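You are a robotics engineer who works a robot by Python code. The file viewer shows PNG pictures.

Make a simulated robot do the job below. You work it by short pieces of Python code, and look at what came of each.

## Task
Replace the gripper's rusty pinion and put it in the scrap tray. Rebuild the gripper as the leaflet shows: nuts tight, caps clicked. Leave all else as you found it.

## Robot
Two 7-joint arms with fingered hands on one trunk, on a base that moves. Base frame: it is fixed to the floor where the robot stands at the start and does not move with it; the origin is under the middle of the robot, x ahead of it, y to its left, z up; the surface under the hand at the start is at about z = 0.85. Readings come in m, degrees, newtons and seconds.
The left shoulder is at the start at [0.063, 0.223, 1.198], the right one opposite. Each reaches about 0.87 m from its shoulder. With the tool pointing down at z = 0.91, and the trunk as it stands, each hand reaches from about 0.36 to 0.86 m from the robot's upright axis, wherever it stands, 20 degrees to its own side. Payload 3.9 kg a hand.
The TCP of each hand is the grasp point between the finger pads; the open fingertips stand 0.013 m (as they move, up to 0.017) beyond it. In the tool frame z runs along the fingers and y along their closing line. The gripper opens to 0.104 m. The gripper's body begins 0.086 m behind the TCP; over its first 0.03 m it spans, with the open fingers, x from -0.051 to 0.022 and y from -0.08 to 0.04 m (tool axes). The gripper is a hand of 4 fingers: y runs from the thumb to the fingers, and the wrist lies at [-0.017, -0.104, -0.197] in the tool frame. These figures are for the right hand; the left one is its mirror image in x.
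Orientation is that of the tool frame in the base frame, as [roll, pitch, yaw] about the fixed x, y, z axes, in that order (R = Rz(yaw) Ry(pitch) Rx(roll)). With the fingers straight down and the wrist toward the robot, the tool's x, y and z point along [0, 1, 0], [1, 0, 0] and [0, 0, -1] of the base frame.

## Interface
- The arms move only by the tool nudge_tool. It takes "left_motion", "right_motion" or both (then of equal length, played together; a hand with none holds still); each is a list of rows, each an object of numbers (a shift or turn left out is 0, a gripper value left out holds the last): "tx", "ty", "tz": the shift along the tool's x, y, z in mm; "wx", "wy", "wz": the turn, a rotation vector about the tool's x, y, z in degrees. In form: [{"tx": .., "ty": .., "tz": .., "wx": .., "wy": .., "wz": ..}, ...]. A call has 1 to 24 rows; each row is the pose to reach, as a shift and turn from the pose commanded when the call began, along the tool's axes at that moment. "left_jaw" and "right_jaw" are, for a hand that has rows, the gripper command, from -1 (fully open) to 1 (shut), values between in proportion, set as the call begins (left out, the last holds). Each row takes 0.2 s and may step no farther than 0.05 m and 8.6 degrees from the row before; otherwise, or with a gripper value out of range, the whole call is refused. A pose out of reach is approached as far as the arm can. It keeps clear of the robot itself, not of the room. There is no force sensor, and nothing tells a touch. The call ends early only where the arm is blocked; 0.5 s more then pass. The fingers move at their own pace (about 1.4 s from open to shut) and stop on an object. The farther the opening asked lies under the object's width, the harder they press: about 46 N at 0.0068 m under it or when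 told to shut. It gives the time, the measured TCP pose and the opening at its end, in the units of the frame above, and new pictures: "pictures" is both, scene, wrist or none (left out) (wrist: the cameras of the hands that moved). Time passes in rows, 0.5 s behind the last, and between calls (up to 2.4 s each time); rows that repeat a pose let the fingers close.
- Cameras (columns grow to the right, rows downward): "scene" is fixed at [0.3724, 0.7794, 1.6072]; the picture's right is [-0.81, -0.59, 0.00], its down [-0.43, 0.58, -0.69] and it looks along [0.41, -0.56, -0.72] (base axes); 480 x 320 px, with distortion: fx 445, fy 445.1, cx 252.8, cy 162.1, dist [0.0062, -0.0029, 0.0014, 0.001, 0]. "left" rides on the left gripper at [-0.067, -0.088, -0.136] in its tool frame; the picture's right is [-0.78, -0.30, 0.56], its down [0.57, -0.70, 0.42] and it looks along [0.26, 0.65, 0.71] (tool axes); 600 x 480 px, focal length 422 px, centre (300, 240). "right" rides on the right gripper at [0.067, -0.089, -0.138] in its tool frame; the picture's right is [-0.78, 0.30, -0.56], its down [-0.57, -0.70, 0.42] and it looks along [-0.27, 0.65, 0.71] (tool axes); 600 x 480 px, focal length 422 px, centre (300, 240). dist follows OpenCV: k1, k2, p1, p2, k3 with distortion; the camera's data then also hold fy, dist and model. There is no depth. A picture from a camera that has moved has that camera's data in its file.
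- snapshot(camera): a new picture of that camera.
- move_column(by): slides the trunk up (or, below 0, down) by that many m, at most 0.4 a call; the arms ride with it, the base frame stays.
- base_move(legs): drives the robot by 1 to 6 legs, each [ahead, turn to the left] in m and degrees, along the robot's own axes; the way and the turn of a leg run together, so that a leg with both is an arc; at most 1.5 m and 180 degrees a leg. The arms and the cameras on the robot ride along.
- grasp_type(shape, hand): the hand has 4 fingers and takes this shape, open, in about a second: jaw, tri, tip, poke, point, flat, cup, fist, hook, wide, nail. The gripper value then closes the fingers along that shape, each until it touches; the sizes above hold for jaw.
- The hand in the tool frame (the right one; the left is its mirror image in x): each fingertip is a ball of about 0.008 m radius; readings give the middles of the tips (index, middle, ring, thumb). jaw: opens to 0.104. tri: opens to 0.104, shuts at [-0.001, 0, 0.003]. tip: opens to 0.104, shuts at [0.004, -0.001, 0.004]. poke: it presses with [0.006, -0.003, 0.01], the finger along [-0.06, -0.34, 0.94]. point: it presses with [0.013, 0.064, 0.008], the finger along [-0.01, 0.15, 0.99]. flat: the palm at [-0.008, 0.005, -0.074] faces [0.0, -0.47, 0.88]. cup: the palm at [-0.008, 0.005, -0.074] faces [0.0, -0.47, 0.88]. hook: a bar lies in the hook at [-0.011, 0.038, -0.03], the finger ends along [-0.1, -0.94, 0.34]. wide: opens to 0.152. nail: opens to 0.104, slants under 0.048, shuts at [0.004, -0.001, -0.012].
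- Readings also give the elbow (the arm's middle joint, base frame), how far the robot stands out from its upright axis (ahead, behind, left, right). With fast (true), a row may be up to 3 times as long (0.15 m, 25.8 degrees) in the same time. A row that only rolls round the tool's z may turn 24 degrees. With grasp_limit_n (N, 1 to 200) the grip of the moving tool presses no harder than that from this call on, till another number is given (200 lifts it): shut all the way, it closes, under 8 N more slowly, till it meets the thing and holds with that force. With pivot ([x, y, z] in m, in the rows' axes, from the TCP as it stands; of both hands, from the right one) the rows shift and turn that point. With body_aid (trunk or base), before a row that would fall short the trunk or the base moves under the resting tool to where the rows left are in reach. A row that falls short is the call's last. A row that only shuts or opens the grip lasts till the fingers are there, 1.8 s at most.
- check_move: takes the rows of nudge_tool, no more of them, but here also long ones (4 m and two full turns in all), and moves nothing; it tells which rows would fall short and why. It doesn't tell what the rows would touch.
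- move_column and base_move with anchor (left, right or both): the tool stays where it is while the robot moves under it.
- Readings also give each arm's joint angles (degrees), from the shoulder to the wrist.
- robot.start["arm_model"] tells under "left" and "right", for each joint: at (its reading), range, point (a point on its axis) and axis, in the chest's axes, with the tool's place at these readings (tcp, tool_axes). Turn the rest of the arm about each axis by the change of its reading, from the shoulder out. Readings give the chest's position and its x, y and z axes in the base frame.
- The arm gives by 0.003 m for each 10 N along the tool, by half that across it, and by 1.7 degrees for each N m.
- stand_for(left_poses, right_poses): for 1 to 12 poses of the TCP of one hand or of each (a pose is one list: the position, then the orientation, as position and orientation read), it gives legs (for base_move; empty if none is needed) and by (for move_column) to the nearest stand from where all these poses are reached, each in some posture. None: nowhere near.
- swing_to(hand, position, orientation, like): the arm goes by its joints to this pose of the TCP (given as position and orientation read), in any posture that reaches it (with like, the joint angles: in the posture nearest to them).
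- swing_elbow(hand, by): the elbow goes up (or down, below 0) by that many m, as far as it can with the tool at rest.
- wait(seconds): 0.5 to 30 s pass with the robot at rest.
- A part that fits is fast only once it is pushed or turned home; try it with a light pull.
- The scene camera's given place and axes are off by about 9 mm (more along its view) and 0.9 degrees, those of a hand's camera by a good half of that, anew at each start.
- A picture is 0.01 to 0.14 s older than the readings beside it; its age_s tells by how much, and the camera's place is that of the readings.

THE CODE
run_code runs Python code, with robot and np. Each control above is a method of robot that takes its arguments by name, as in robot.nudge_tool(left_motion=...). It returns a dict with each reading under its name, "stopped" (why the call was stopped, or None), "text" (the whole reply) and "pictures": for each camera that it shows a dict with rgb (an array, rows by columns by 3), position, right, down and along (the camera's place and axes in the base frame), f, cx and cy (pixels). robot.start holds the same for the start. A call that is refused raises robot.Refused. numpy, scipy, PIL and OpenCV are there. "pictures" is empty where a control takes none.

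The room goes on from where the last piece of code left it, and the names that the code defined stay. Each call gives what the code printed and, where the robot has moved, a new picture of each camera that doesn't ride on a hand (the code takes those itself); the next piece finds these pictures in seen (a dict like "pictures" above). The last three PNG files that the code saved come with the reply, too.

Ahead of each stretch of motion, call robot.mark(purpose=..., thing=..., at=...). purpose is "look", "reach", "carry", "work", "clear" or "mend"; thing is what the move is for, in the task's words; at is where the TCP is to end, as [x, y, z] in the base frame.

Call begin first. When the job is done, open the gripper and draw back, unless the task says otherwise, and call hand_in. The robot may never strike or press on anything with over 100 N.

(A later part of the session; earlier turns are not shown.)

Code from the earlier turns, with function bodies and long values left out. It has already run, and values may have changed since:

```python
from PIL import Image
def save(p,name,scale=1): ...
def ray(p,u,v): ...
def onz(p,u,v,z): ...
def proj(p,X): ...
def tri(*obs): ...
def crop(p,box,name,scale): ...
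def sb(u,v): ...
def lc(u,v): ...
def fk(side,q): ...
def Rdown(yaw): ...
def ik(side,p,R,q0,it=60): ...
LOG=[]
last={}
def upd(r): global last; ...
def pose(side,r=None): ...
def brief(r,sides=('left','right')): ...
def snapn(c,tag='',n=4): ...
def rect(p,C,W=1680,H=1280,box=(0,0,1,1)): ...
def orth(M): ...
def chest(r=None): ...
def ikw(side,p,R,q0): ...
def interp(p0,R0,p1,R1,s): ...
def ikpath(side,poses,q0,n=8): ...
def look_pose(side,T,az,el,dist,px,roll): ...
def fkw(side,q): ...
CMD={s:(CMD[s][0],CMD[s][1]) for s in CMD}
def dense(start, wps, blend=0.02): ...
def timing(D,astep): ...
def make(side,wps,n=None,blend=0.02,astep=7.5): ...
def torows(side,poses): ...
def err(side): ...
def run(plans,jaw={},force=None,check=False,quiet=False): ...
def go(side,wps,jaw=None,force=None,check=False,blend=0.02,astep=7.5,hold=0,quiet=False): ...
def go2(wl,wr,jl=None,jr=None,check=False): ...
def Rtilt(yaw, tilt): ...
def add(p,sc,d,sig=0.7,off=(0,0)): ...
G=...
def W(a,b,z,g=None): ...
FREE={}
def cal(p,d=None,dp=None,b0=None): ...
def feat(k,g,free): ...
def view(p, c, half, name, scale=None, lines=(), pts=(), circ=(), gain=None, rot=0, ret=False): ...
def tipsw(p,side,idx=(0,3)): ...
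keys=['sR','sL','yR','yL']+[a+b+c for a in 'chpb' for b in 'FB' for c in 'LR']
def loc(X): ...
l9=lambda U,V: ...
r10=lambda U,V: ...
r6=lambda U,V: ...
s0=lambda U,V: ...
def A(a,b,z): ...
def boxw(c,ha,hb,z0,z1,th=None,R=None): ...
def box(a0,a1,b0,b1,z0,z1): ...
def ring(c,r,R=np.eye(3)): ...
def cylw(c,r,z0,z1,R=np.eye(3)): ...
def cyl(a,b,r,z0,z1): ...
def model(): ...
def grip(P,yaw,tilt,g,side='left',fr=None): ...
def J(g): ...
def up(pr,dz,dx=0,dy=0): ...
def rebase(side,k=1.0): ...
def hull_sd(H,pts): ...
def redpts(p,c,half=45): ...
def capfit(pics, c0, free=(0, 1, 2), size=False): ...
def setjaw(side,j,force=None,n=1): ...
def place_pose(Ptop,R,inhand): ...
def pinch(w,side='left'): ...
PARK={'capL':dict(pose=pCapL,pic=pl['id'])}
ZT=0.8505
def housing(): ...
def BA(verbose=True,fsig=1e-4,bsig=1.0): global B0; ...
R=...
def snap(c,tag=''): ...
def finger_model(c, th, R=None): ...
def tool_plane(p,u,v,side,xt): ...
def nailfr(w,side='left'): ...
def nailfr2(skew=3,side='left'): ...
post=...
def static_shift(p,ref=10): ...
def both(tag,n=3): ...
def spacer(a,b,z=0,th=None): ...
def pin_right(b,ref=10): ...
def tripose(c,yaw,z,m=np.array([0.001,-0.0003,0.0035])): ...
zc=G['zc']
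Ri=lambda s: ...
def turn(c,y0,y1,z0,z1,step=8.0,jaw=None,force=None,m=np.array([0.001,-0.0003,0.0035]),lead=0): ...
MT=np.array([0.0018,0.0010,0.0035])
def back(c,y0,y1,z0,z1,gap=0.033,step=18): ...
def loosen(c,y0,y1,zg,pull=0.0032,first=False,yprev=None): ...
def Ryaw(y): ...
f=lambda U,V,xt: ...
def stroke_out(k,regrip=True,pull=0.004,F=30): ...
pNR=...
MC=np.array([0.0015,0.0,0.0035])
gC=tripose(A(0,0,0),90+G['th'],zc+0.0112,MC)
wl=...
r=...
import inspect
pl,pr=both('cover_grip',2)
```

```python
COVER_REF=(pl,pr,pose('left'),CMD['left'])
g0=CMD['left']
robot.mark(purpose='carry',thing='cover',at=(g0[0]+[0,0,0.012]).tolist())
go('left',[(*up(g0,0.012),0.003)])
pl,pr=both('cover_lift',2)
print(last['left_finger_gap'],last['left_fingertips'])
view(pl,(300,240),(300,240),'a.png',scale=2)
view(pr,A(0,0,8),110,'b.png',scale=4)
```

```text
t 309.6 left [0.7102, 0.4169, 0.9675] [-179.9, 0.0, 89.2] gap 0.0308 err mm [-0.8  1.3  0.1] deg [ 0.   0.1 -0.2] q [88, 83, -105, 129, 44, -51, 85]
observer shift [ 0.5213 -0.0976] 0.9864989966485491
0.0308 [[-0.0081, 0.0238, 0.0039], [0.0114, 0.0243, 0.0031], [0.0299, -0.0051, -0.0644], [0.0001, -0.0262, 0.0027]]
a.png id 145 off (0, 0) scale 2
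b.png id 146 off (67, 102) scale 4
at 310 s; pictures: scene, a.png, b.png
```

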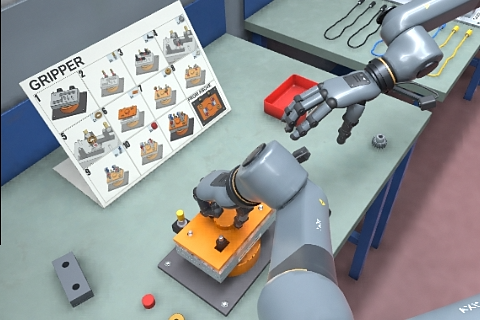

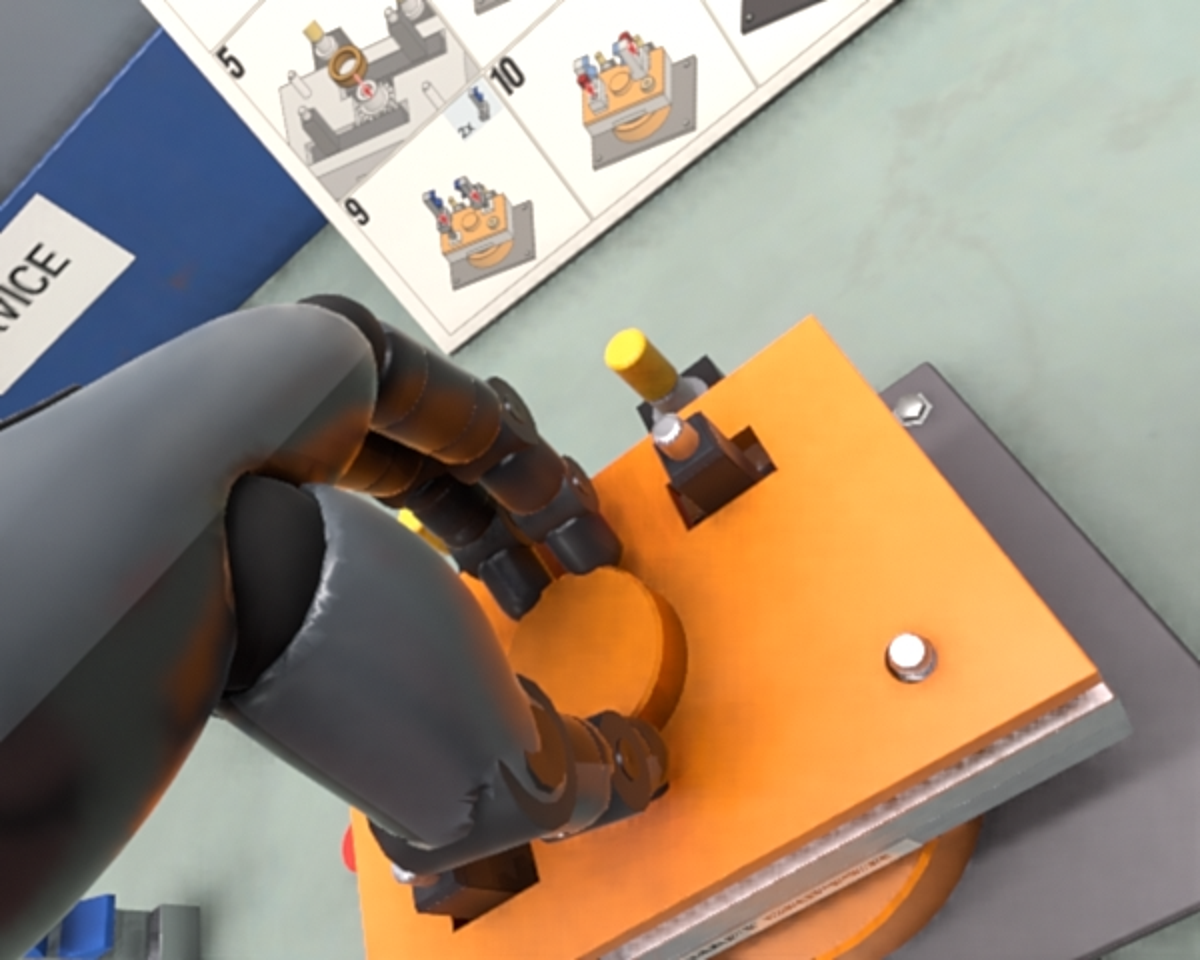

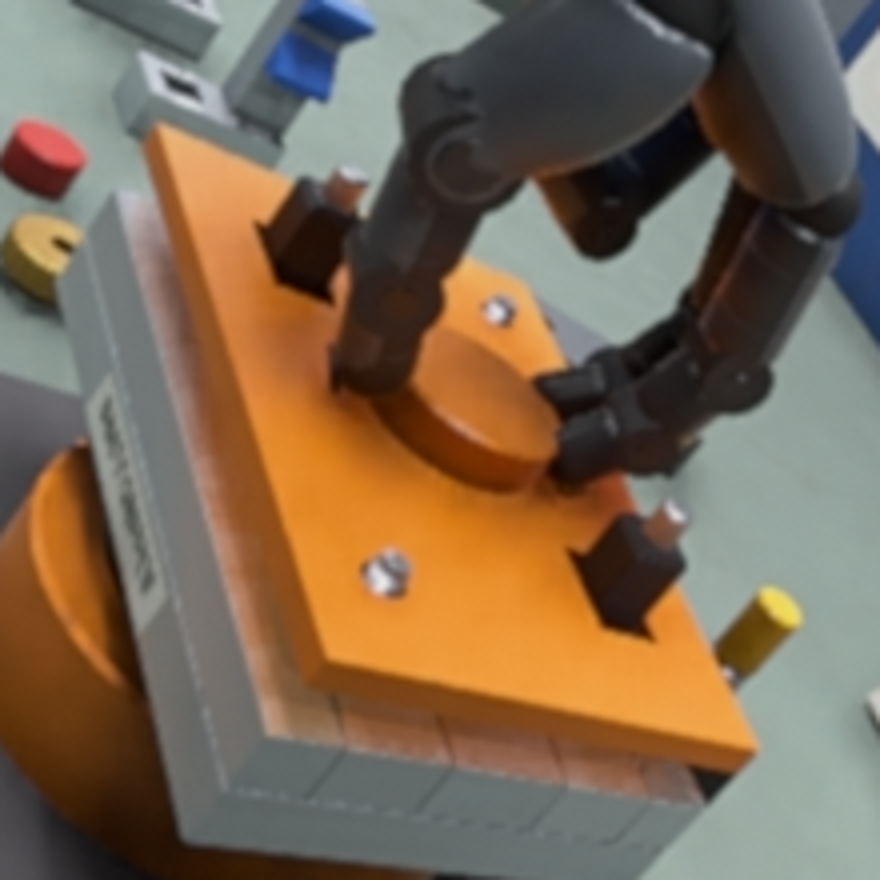

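```python
robot.mark(purpose='carry',thing='cover',at=(g0[0]+[0,0,0.06]).tolist())
go('left',[(*up(g0,0.046),0.005),(*up(g0,0.06),0.008)],blend=0.002)
pl,pr=both('cover_up',3)
print(last['left_finger_gap'],last['left_fingertips'])
view(pl,(300,240),(300,240),'a.png',scale=2)
view(pr,A(0,0,8),130,'b.png',scale=4)
```

```text
t 311.9 left [0.7101, 0.4171, 1.016] [-179.9, 0.1, 89.2] gap 0.03 err mm [-0.9  1.5  0.6] deg [-0.1  0.1 -0.2] q [94, 86, -103, 131, 54, -53, 80]
0.03 [[-0.0081, 0.0238, 0.0039], [0.0114, 0.0243, 0.0031], [0.0299, -0.0051, -0.0644], [0.0001, -0.0262, 0.0027]]
a.png id 147 off (0, 0) scale 2
b.png id 148 off (48, 82) scale 4
at 312 s; pictures: scene, a.png, b.png
```

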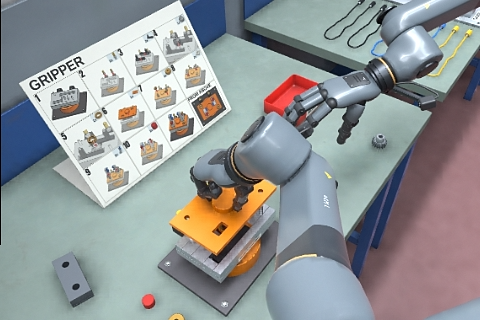

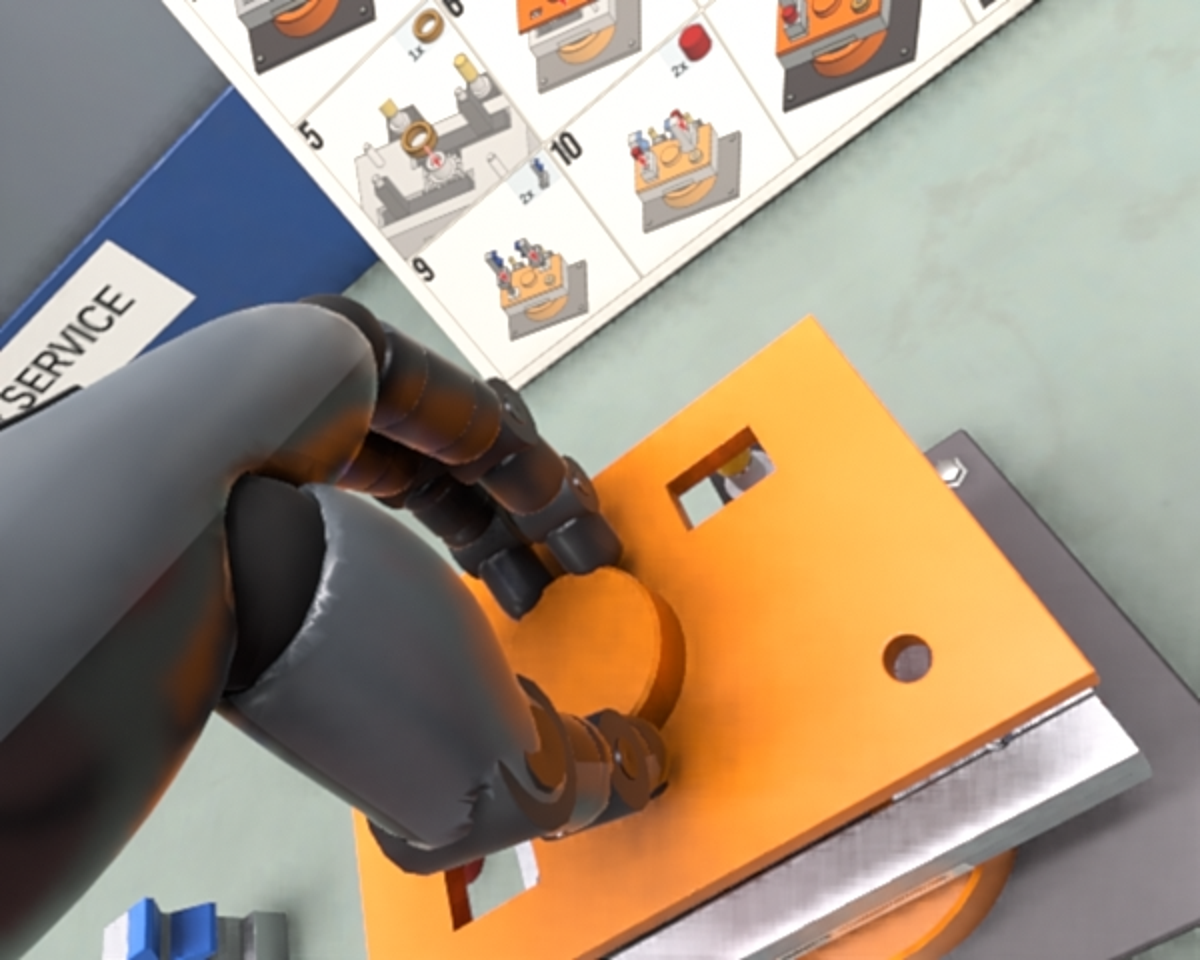

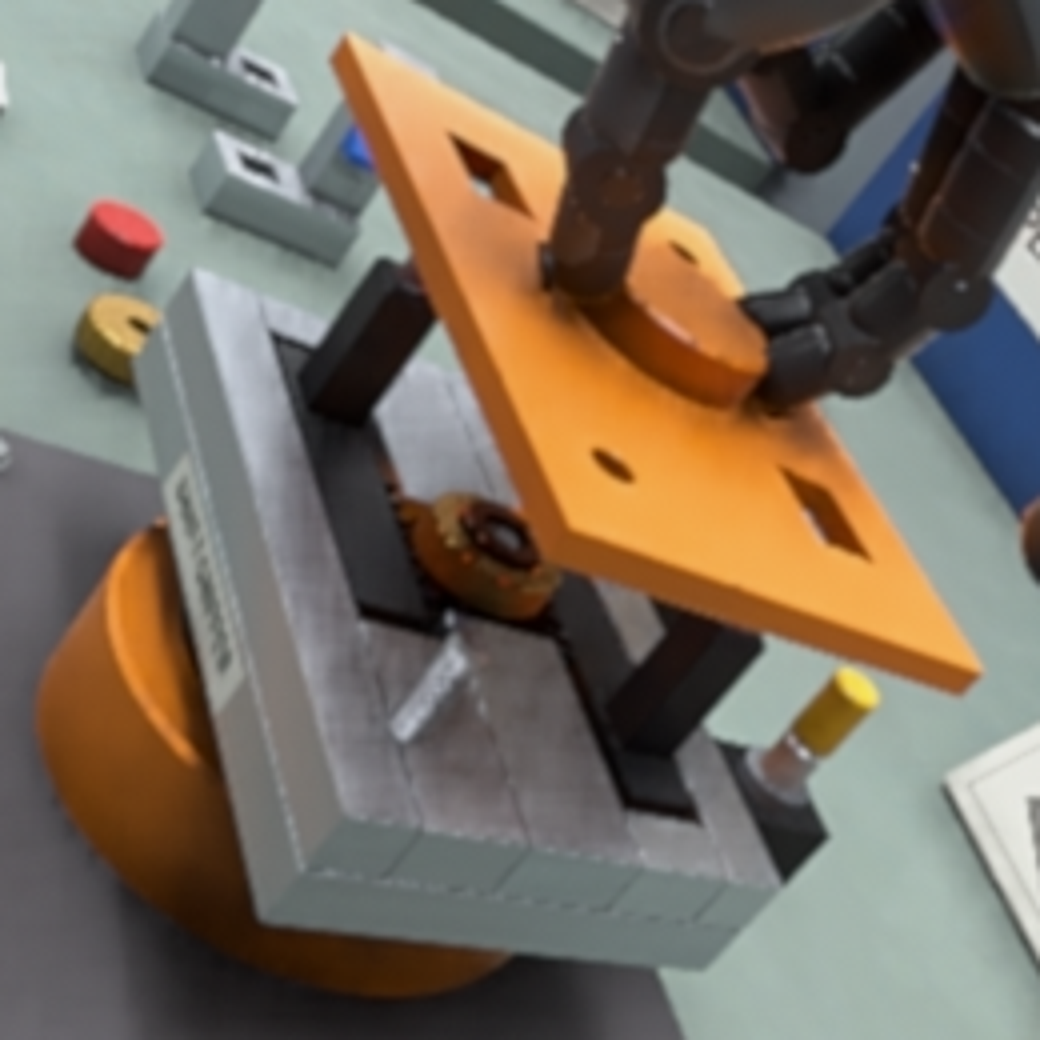

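```python
q=cal(pr)
def disp(p,off,sc,xy): return (off[0]+(xy[0]+.5)/sc, off[1]+(xy[1]+.5)/sc)
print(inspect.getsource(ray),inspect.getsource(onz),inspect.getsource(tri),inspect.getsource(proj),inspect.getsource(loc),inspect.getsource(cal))
dz=pose('left')[0][2]-0.9544
print(dz)
for xy in [(573,525),(347,33),(983,672)]:
    print(loc(onz(q,disp(pr,(48,82),4,xy),0.9407+dz)))
for th_ in (5,6,7,8):
  print(th_,[loc(onz(q,disp(pr,(48,82),4,xy),0.9407+dz-th_/1000)).round(1) for xy in [(553,568),(331,60),(962,695)]])
R=CMD['left'][1]
wps=[(np.array([0.69,0.60,1.02]),R,0.03),(np.array([0.628,0.85,0.99]),R,0.03),(np.array([0.628,0.85,0.885]),R,0.02)]
go('left',wps,check=True,blend=0.04)
print(last['left_elbow'])
for j in robot.start['arm_model']['left']['joints'] if 'joints' in robot.start['arm_model']['left'] else robot.start['arm_model']['left']: print(j)
```

```text
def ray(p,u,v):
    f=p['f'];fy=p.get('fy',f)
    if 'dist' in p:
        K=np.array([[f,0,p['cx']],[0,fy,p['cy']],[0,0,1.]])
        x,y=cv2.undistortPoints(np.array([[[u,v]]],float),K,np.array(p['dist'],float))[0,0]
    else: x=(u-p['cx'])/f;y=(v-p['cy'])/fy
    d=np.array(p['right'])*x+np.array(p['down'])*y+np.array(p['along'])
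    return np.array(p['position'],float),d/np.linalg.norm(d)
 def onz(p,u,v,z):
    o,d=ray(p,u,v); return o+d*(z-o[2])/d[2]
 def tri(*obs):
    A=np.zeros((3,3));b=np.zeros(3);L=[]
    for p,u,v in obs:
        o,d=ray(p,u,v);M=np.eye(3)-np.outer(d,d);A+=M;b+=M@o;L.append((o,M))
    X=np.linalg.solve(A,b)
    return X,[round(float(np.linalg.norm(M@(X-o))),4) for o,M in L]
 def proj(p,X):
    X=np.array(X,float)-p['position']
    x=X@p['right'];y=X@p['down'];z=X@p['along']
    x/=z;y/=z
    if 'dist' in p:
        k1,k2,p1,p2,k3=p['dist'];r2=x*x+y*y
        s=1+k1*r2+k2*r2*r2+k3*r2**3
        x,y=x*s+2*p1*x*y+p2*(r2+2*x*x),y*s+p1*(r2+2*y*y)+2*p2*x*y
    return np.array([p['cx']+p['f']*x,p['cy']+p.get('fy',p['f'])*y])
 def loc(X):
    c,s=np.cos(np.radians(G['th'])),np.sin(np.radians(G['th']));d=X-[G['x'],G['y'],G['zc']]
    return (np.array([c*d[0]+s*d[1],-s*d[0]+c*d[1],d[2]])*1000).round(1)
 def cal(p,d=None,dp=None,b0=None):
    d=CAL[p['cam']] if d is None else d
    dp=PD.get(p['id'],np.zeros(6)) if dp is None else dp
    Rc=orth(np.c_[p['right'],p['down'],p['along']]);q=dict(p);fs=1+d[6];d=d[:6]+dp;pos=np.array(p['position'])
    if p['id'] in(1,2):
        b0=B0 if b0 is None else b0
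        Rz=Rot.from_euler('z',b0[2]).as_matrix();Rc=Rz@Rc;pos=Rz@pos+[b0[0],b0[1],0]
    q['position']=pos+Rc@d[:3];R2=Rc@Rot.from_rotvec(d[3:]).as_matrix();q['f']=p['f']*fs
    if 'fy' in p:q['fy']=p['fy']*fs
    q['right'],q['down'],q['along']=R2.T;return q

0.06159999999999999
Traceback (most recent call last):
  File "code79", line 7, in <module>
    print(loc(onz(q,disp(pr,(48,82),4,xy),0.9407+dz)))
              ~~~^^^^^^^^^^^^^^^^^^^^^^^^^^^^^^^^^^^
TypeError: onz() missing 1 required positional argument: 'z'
at 312 s; pictures: none, as the robot has not moved
```

```python
def disp(off,sc,xy): return (off[0]+(xy[0]+.5)/sc, off[1]+(xy[1]+.5)/sc)
for xy in [(573,525),(347,33),(983,672)]:
    print(loc(onz(q,*disp((48,82),4,xy),0.9407+dz)))
for th_ in (5,6,7,8):
  print(th_,[loc(onz(q,*disp((48,82),4,xy),0.9407+dz-th_/1000)).round(1) for xy in [(553,568),(331,60),(962,695)]])
R=CMD['left'][1]
wps=[(np.array([0.69,0.60,1.02]),R,0.03),(np.array([0.628,0.85,0.99]),R,0.03),(np.array([0.628,0.85,0.885]),R,0.02)]
go('left',wps,check=True,blend=0.04)
print(last['left_elbow'])
print(robot.start['arm_model']['left'])
```

```text
[-51.  -83.9  61.6]
[-54.   77.4  61.6]
[ 49.9 -85.5  61.6]
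5 [array([-53.5, -89.9,  56.6]), array([-56.1,  71.6,  56.6]), array([ 46.4, -88.3,  56.6])]
6 [array([-52.3, -88.3,  55.6]), array([-55. ,  74.4,  55.6]), array([ 48.4, -86.8,  55.6])]
7 [array([-51.1, -86.8,  54.6]), array([-53.8,  77.3,  54.6]), array([ 50.4, -85.2,  54.6])]
8 [array([-49.9, -85.2,  53.6]), array([-52.6,  80.1,  53.6]), array([ 52.4, -83.7,  53.6])]
[21] every row is in reach
left fingertips at the last pose, as now bent (base frame): [[0.651, 0.842, 0.881], [0.653, 0.862, 0.881], [0.623, 0.881, 0.95], [0.602, 0.851, 0.882]]
[0.3722, 0.6829, 1.3093]
{'at': [-19.0, 38.51, 52.91, 139.36, 66.66, -101.46, 0.81], 'range': [[-66.0, 170.0], [-23.0, 147.0], [-147.0, 147.0], [2.0, 144.0], [-164.0, 164.0], [-115.0, 115.0], [-172.0, 172.0]], 'point': [[0.0698, 0.1533, 0.0001], [0.0631, 0.2225, 0.0012], [0.0368, 0.2753, -0.0625], [-0.0047, 0.4187, -0.2023], [0.0767, 0.4445, -0.1282], [0.231, 0.5029, 0.0458], [0.2642, 0.5029, 0.0019]], 'axis': [[0.0, -0.9553, -0.2957], [0.9455, 0.0963, -0.311], [0.3033, -0.6078, 0.7339], [0.6829, -0.3986, -0.6122], [-0.663, 0.0139, -0.7485], [-0.0112, -0.9999, -0.0086], [-0.6019, -0.0001, 0.7985]], 'slides': [False, False, False, False, False, False, False], 'tcp': [0.3355, 0.4861, -0.1507], 'tool_axes': [[-0.0001, 1.0, 0.0001], [1.0, 0.0001, 0.0002], [0.0002, 0.0001, -1.0]]}
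at 312 s; pictures: scene
```

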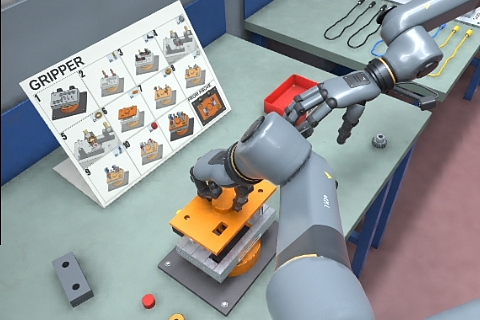

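```python
R=CMD['left'][1]
robot.mark(purpose='carry',thing='cover',at=[0.628,0.85,0.8712])
wps=[(np.array([0.69,0.60,1.02]),R,0.03),(np.array([0.628,0.85,0.99]),R,0.03),(np.array([0.628,0.85,0.90]),R,0.02,0.005),(np.array([0.628,0.85,0.880]),R,0.008)]
go('left',wps,blend=0.04)
pl=snapn('left','cover_park',2);pr=snapn('right','open',4);pin_right(pr)
print(last['left_finger_gap'],last['left_fingertips'])
view(pl,(300,240),(300,240),'a.png',scale=2)
view(pr,A(0,0,-8),100,'b.png',scale=5,gain=0.7)
```

```text
t 317.5 left [0.6272, 0.8505, 0.8815] [-180.0, 0.1, 89.3] gap 0.0298 err mm [-0.8  0.5  1.5] deg [-0.1  0.  -0.1] q [81, 102, -119, 83, 144, -22, -41]
0.0298 [[-0.0081, 0.0238, 0.0039], [0.0114, 0.0243, 0.0031], [0.0299, -0.0051, -0.0644], [-0.0007, -0.0252, 0.0035]]
a.png id 149 off (0, 0) scale 2
b.png id 150 off (68, 125) scale 5
at 318 s; pictures: scene, a.png, b.png
```

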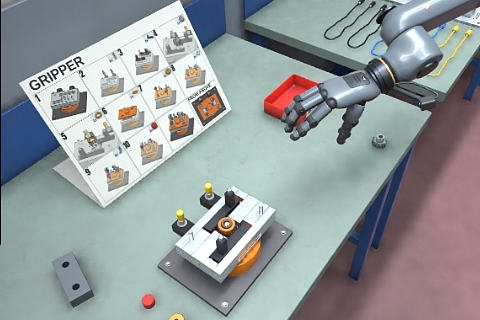

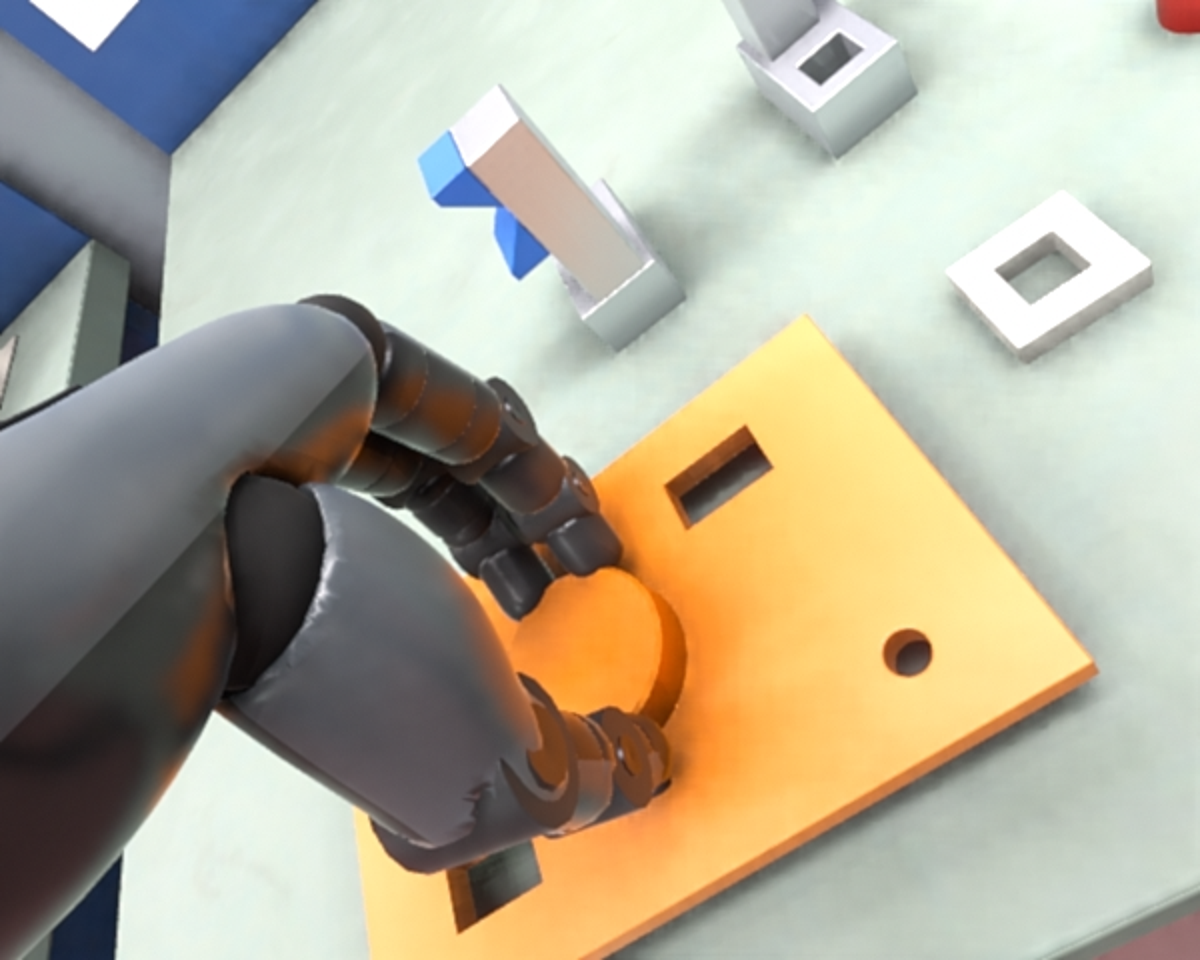

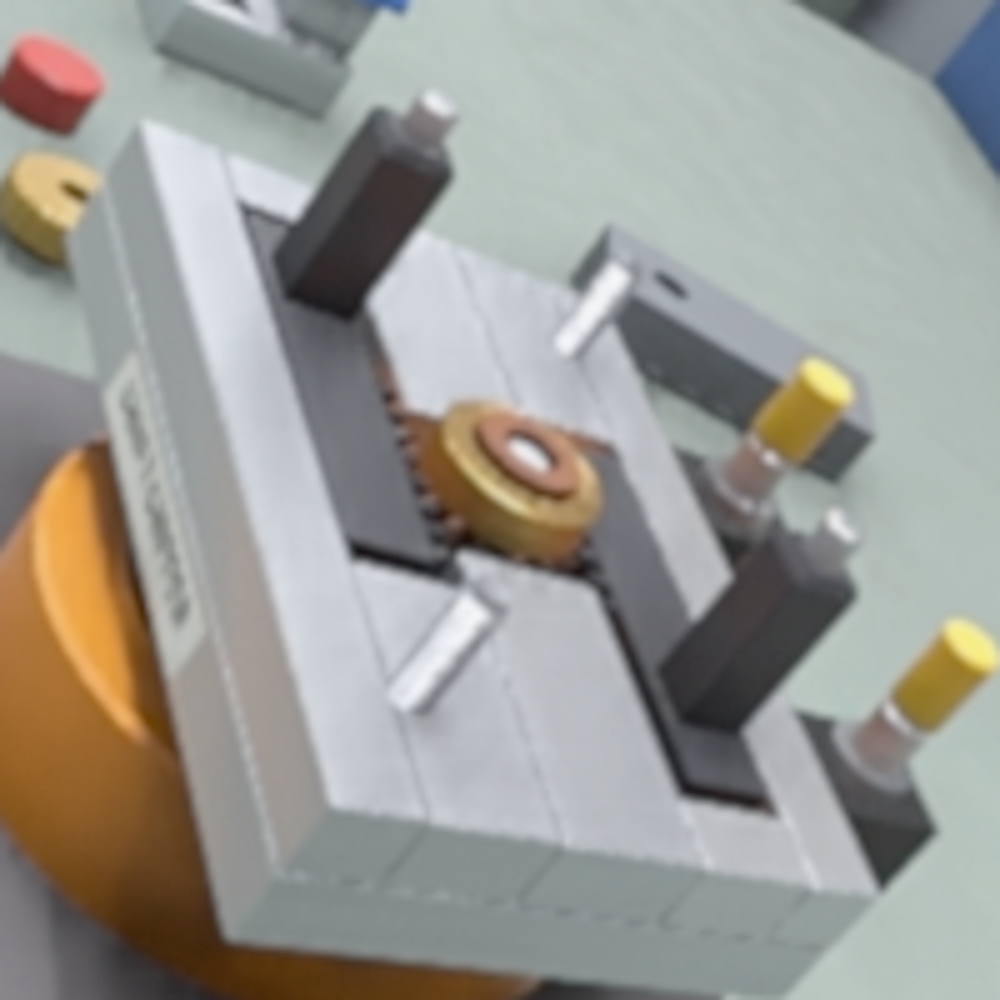

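```python
robot.mark(purpose='carry',thing='cover',at=[0.628,0.85,0.8698])
go('left',[(np.array([0.628,0.85,0.8698]),R,0.004)])
p1=snapn('left','cover_down',2)
print(last['left_finger_gap'],last['left_fingertips'])
view(p1,(300,240),(300,240),'a.png',scale=2)
```

```text
t 318.4 left [0.6288, 0.8519, 0.8715] [179.9, 0.0, 89.3] gap 0.0298 err mm [0.8 1.9 1.7] deg [-0.  -0.1 -0.1] q [78, 101, -117, 82, 147, -21, -44]
0.0298 [[-0.0081, 0.0238, 0.0039], [0.0114, 0.0243, 0.0031], [0.0299, -0.0051, -0.0644], [-0.0007, -0.0252, 0.0035]]
a.png id 151 off (0, 0) scale 2
at 318 s; pictures: scene, a.png
```

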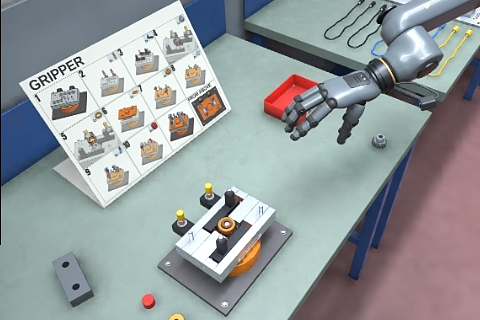

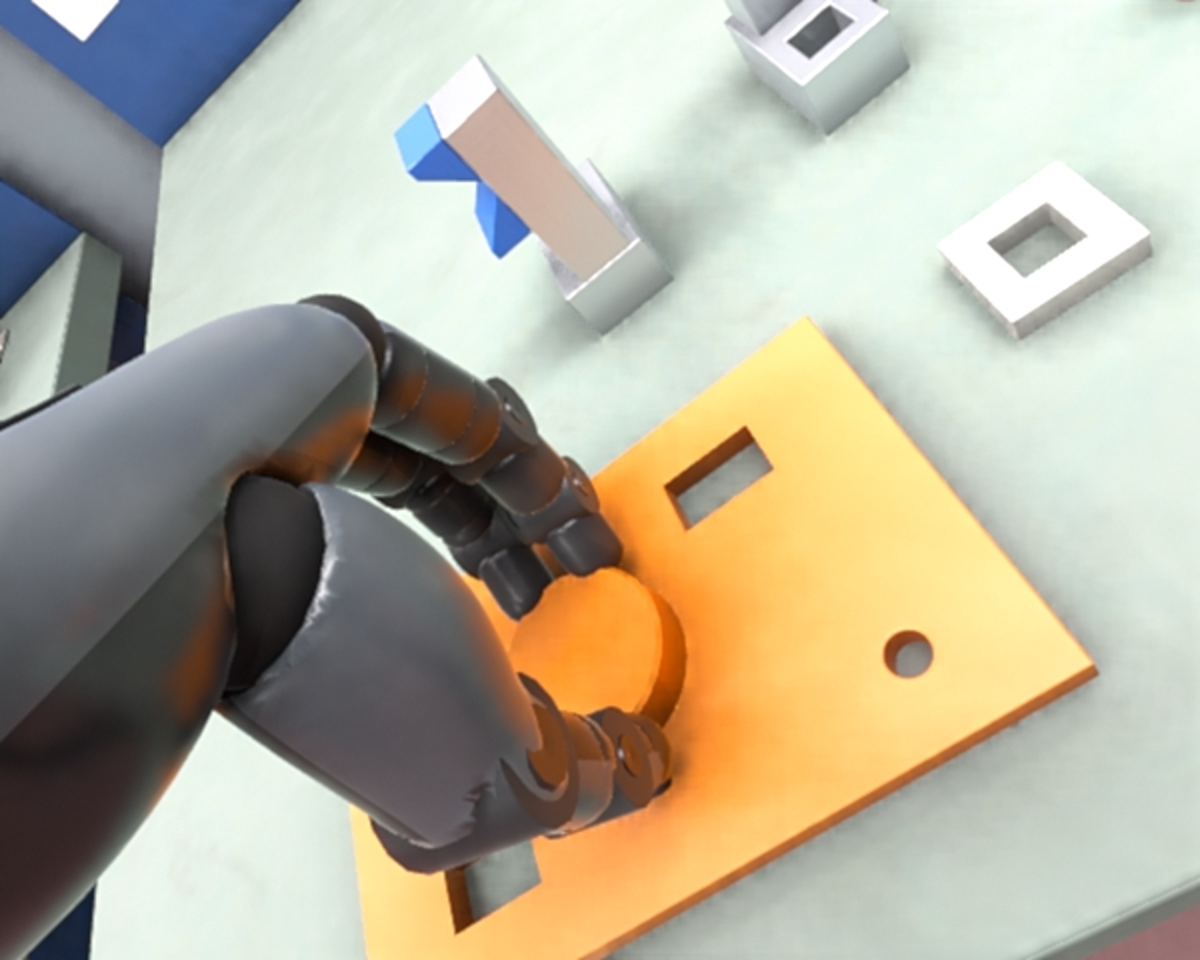

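```python
PARK['cover']={'pose':pose('left'),'cmd':CMD['left'],'pic':p1['id']}
robot.mark(purpose='clear',thing='cover',at=CMD['left'][0].tolist())
setjaw('left',J(0.0475),n=2)
p2=snapn('left','cover_released',3);PARK['cover']['pic2']=p2['id']
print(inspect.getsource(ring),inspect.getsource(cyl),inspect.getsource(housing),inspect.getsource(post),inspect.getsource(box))
OPEN=snapn('right','open',8);pin_right(OPEN)
view(OPEN,A(0,0,-4),32,'b.png',scale=16,gain=0.7)
view(p2,(300,240),(300,240),'a.png',scale=2)
```

```text
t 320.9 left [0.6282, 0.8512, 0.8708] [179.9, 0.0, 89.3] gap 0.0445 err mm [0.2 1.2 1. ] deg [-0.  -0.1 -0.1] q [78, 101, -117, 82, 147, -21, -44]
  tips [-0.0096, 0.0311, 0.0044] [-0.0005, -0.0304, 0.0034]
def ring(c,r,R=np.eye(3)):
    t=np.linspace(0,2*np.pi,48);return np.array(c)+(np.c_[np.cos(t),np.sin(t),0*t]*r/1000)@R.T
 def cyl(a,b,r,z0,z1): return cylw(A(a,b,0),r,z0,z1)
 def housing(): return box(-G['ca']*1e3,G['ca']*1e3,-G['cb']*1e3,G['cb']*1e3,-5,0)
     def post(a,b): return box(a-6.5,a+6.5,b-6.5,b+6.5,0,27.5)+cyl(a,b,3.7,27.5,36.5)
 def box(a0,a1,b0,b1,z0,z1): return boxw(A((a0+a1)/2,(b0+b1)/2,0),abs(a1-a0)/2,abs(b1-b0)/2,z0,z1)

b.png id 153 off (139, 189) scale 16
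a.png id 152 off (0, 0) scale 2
at 321 s; pictures: scene, b.png, a.png
```

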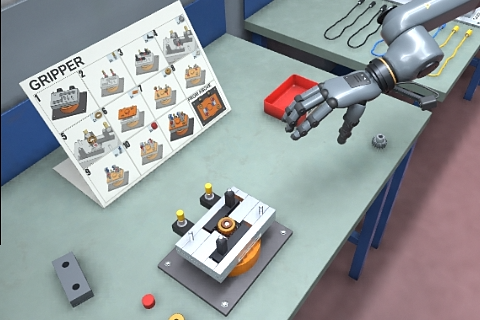

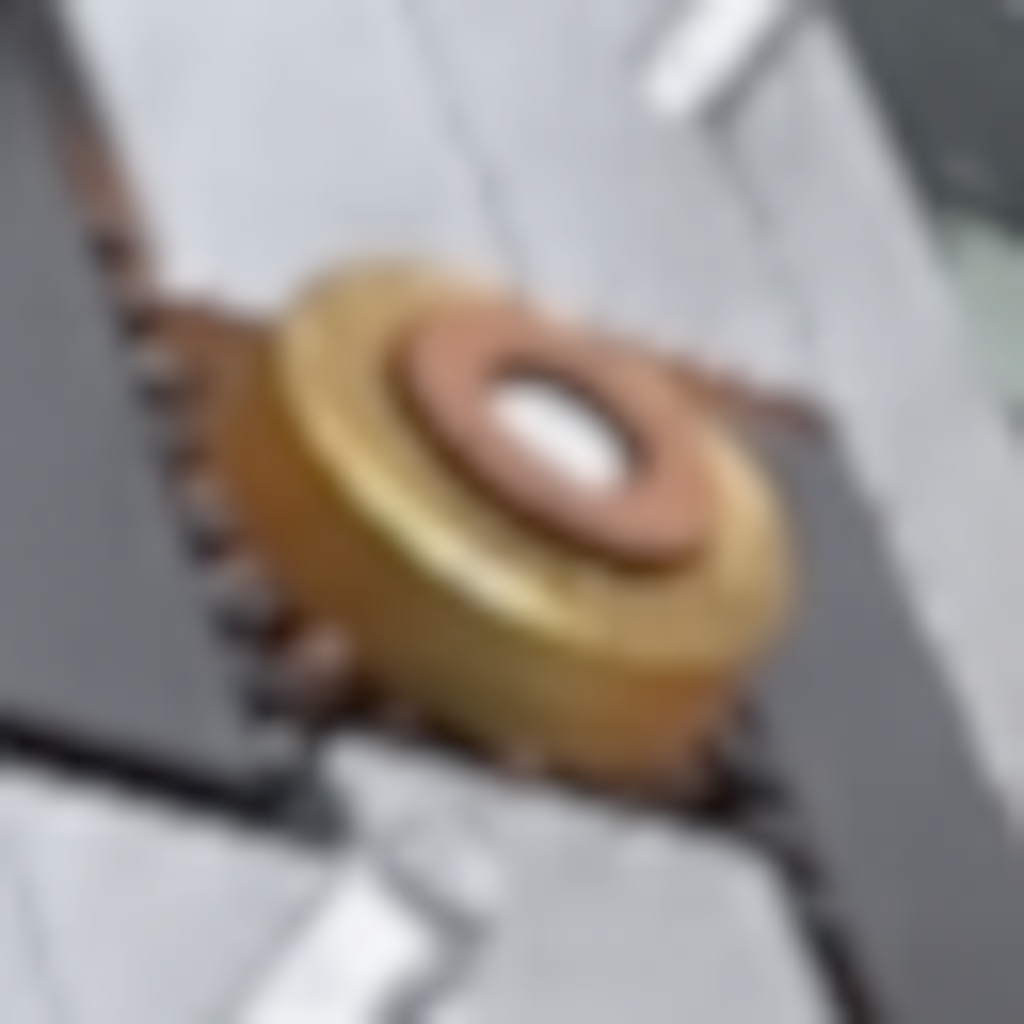

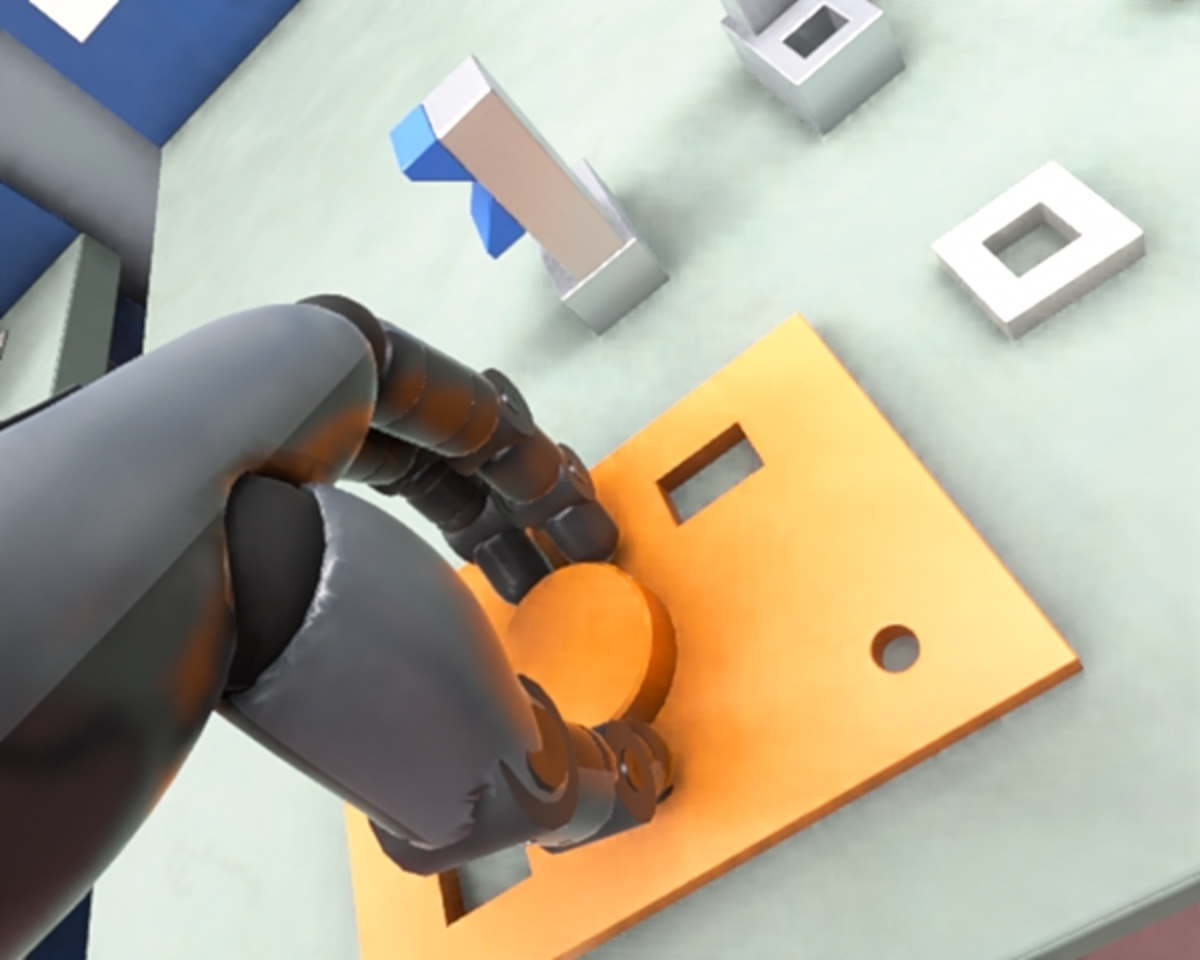

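```python
q=cal(OPEN)
off=(139,189)
def fitring(p,off,sc,pts,c0=None,freec=False,z0=0):
    from scipy.optimize import least_squares
    q=cal(p);uv=[disp(off,sc,xy) for xy in pts]
    def res(x):
        c=A(0,0,0)[:2] if c0 is None else c0[:2]
        z=G['zc']+x[0]/1000
        if freec: c=c+x[2:4]/1000; z=G['zc']+z0/1000
        return [np.linalg.norm(onz(q,u,v,z)[:2]-c)*1000-x[1] for u,v in uv]
    s=least_squares(res,[0,10,0,0] if freec else [0,10]);return s.x.round(2),np.round(s.fun,1)
hub=[(410,365),(440,310),(500,295),(600,345),(680,420),(712,490),(695,545),(640,555),(560,525),(480,470),(430,415)]
print('hub',fitring(OPEN,off,16,hub))
bush=[(275,350),(310,280),(390,252),(480,272),(730,430),(785,520),(792,600),(740,665),(640,665),(540,630),(400,540),(310,440)]
print('bush',fitring(OPEN,off,16,bush))
bore=[(485,375),(520,352),(590,380),(645,440),(640,485),(600,500),(540,475),(495,425)]
print('bore',fitring(OPEN,off,16,bore))
for z in (0,1,2,3,4): print(z,fitring(OPEN,off,16,hub,freec=True,z0=z)[0],fitring(OPEN,off,16,bush,freec=True,z0=z)[0])
def inner():
    return [ring(A(0,0,1.5),15),ring(A(0,0,-8),15),ring(A(0,0,3),9),ring(A(0,0,3),4.5)]+box(-52,52,-84.5,84.5,-7.5,-7.5)
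view(OPEN,A(0,0,-4),64,'b.png',scale=8,gain=0.8,lines=inner())
```

```text
hub (array([ 2.76, 10.08]), array([ 0. , -0.3,  1.1,  0.5, -0.3, -1.1, -0.7, -0. ,  0.1,  0.3,  0.3]))
bush (array([ 0.27, 16.72]), array([-0. , -0.8, -0.1,  0.1,  1.2,  0.1, -1.1, -0.7, -0.2,  0.2,  0.7,
        0.5]))
bore (array([2.72, 5.81]), array([-0.4,  0.4,  0.5, -0.3, -1.1,  0.1,  0.7,  0. ]))
0 [ 0.   10.23  2.77  4.63] [ 0.   16.74  0.2   0.49]
1 [ 0.   10.18  1.62  3.06] [ 0.   16.65 -0.93 -1.06]
2 [ 0.   10.12  0.47  1.49] [ 0.   16.56 -2.06 -2.6 ]
3 [ 0.   10.06 -0.67 -0.08] [ 0.   16.46 -3.2  -4.15]
4 [ 0.   10.01 -1.82 -1.65] [ 0.   16.37 -4.33 -5.7 ]
b.png id 153 off (107, 157) scale 8
at 321 s; pictures: b.png
```

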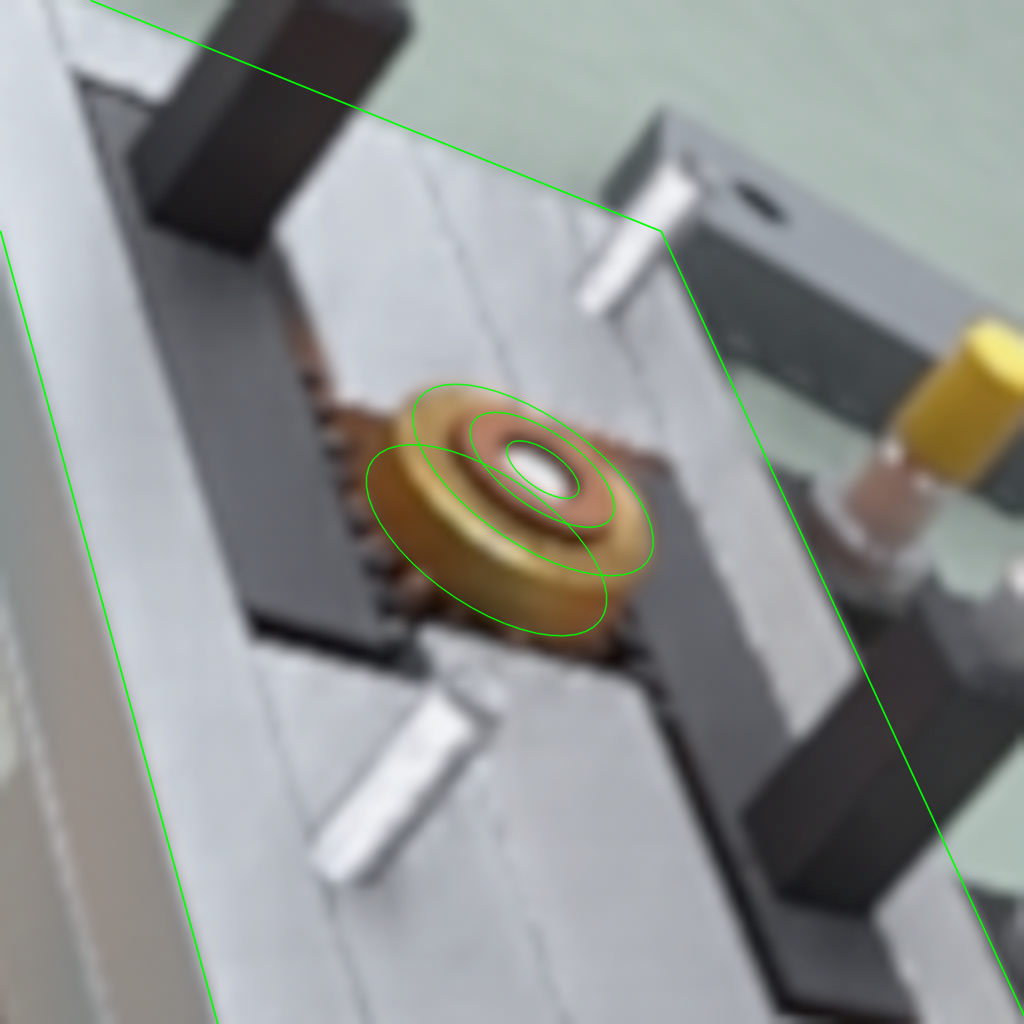

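```python
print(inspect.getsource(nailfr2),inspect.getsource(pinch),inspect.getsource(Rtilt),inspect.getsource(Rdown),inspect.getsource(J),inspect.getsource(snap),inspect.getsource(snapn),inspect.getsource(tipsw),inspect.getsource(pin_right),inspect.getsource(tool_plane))
print(nailfr2())
for p in LOG[55:82]:
    print(p['id'],p['cam'],p.get('tag'),[k for k in p.keys() if k not in('rgb',)][:0], p['rd'][p['cam']+'_finger_gap'] if 'rd' in p and p['cam']!='scene' else '', p['rd']['left_fingertips'] if 'rd' in p and p['cam']=='left' else '')
print(LOG[60].keys())
```

```text
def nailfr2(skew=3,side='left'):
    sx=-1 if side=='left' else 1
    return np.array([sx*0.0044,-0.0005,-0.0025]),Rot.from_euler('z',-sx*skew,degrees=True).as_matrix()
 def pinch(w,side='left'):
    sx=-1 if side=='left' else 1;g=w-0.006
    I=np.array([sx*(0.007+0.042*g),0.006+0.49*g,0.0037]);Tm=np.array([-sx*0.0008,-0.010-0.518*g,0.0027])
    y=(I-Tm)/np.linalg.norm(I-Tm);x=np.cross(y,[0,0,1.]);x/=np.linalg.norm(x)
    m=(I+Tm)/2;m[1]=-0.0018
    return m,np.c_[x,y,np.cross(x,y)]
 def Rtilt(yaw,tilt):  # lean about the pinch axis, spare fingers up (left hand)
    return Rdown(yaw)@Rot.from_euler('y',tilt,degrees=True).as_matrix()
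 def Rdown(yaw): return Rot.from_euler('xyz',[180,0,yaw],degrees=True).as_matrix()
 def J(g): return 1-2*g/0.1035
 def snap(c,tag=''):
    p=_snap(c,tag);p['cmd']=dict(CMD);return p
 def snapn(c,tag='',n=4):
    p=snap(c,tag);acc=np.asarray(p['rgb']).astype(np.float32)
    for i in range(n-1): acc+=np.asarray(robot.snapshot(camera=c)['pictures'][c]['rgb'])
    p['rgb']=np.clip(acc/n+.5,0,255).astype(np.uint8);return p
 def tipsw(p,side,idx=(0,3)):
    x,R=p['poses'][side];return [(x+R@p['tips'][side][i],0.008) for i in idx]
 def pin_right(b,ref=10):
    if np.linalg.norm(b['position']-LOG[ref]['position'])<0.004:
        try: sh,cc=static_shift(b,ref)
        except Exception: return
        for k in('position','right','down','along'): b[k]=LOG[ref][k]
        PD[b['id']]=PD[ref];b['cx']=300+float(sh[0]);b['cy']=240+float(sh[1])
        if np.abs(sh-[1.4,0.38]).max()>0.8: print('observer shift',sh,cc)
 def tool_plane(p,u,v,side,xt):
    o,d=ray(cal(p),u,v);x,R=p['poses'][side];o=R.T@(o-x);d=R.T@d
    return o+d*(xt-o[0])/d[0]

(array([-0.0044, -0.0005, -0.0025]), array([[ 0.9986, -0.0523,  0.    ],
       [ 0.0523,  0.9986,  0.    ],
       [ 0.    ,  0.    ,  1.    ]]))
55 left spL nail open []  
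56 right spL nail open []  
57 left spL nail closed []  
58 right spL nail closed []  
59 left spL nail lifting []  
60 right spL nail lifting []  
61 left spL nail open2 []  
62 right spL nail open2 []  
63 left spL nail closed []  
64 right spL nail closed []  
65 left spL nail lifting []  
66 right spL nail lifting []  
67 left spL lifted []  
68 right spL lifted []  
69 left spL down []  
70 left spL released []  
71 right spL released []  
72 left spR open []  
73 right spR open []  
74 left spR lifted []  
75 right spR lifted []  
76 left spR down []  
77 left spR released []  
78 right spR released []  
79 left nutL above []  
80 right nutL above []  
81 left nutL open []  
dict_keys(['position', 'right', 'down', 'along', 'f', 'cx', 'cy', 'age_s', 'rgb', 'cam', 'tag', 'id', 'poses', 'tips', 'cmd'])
at 321 s; pictures: none, as the robot has not moved
```

```python
for i in (55,57,59,61,63,65,67,69,70,72,74,76,77):
    p=LOG[i];x,Rr=p['poses']['left'];print(i,p['tag'],loc(x),np.round(p['tips']['left'],4).tolist())
ims=[]
for i in (61,63,67,72):
    p=LOG[i];x,Rr=p['poses']['left'];ims.append(view(p,x+Rr@[0,0,0],62,'x',scale=4,ret=True,circ=tipsw(p,'left'),gain=0.7))
Image.fromarray(np.vstack([np.hstack(ims[:2]),np.hstack(ims[2:])])).save('a.png')
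ims=[]
for i in (62,64,68,73):
    p=LOG[i];x,Rr=p['poses']['left'];ims.append(view(p,x+Rr@[0,0,0],50,'x',scale=5,ret=True,circ=tipsw(p,'left'),gain=0.7))
Image.fromarray(np.vstack([np.hstack(ims[:2]),np.hstack(ims[2:])])).save('b.png')
```

```text
55 spL nail open [-25.6  53.1  -0.3] [[-0.0099, 0.0268, -0.012], [0.0116, -0.0033, -0.0455], [0.0303, -0.0065, -0.0538], [-0.0003, -0.0271, -0.0128]]
57 spL nail closed [-26.   51.1  -1.4] [[-0.0087, 0.0187, -0.012], [0.0104, -0.0032, -0.0508], [0.0297, -0.0074, -0.0588], [0.0003, -0.0225, -0.0126]]
59 spL nail lifting [-26.2  49.5  15. ] [[-0.0087, 0.0138, -0.015], [0.0103, -0.0013, -0.0564], [0.03, -0.0043, -0.0642], [-0.0012, -0.0191, -0.0135]]
61 spL nail open2 [-24.3  51.6   0.9] [[-0.0092, 0.0218, -0.0117], [0.0106, -0.0024, -0.0459], [0.0299, -0.007, -0.0537], [0.0, -0.0238, -0.0131]]
63 spL nail closed [-27.3  52.7   1.5] [[-0.0091, 0.0178, -0.0123], [0.0109, -0.0028, -0.0528], [0.0307, -0.0063, -0.0606], [-0.0003, -0.022, -0.013]]
65 spL nail lifting [-26.1  52.9  11.8] [[-0.0091, 0.0186, -0.0113], [0.0118, -0.0021, -0.0585], [0.0296, -0.0053, -0.0644], [-0.0003, -0.022, -0.013]]
67 spL lifted [-25.6  51.2  43.4] [[-0.0091, 0.0186, -0.0113], [0.0118, -0.0021, -0.0585], [0.0296, -0.0053, -0.0644], [0.0006, -0.0206, -0.0132]]
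69 spL down [-108.8  254.2  -87. ] [[-0.0091, 0.0186, -0.0113], [0.0118, -0.0021, -0.0585], [0.0296, -0.0053, -0.0644], [0.0009, -0.0222, -0.0126]]
70 spL released [-108.7  254.2  -87.2] [[-0.0087, 0.0238, -0.0116], [0.0107, -0.0025, -0.0467], [0.0296, -0.007, -0.0549], [0.0001, -0.0245, -0.0133]]
72 spR open [ 33.4 -43.1   0.7] [[-0.0087, 0.0238, -0.0116], [0.011, -0.0044, -0.0456], [0.03, -0.007, -0.0536], [0.0001, -0.0245, -0.0133]]
74 spR lifted [ 33.3 -44.   42. ] [[-0.0088, 0.0191, -0.0116], [0.0114, -0.0033, -0.0571], [0.0302, -0.0052, -0.0639], [0.0001, -0.0211, -0.0129]]
76 spR down [-49.8 303.5 -88. ] [[-0.0088, 0.0191, -0.0116], [0.0114, -0.0033, -0.0571], [0.0299, -0.0051, -0.0645], [-0.0004, -0.0209, -0.0128]]
77 spR released [-49.6 303.4 -88.1] [[-0.0093, 0.0235, -0.0119], [0.0111, -0.0026, -0.0455], [0.0301, -0.0068, -0.0552], [-0.0001, -0.025, -0.0127]]
x id 61 off (230, 265) scale 4
x id 63 off (230, 268) scale 4
x id 67 off (230, 268) scale 4
x id 72 off (227, 264) scale 4
x id 62 off (87, 124) scale 5
x id 64 off (84, 121) scale 5
x id 68 off (110, 88) scale 5
x id 73 off (168, 210) scale 5
at 321 s; pictures: a.png, b.png
```

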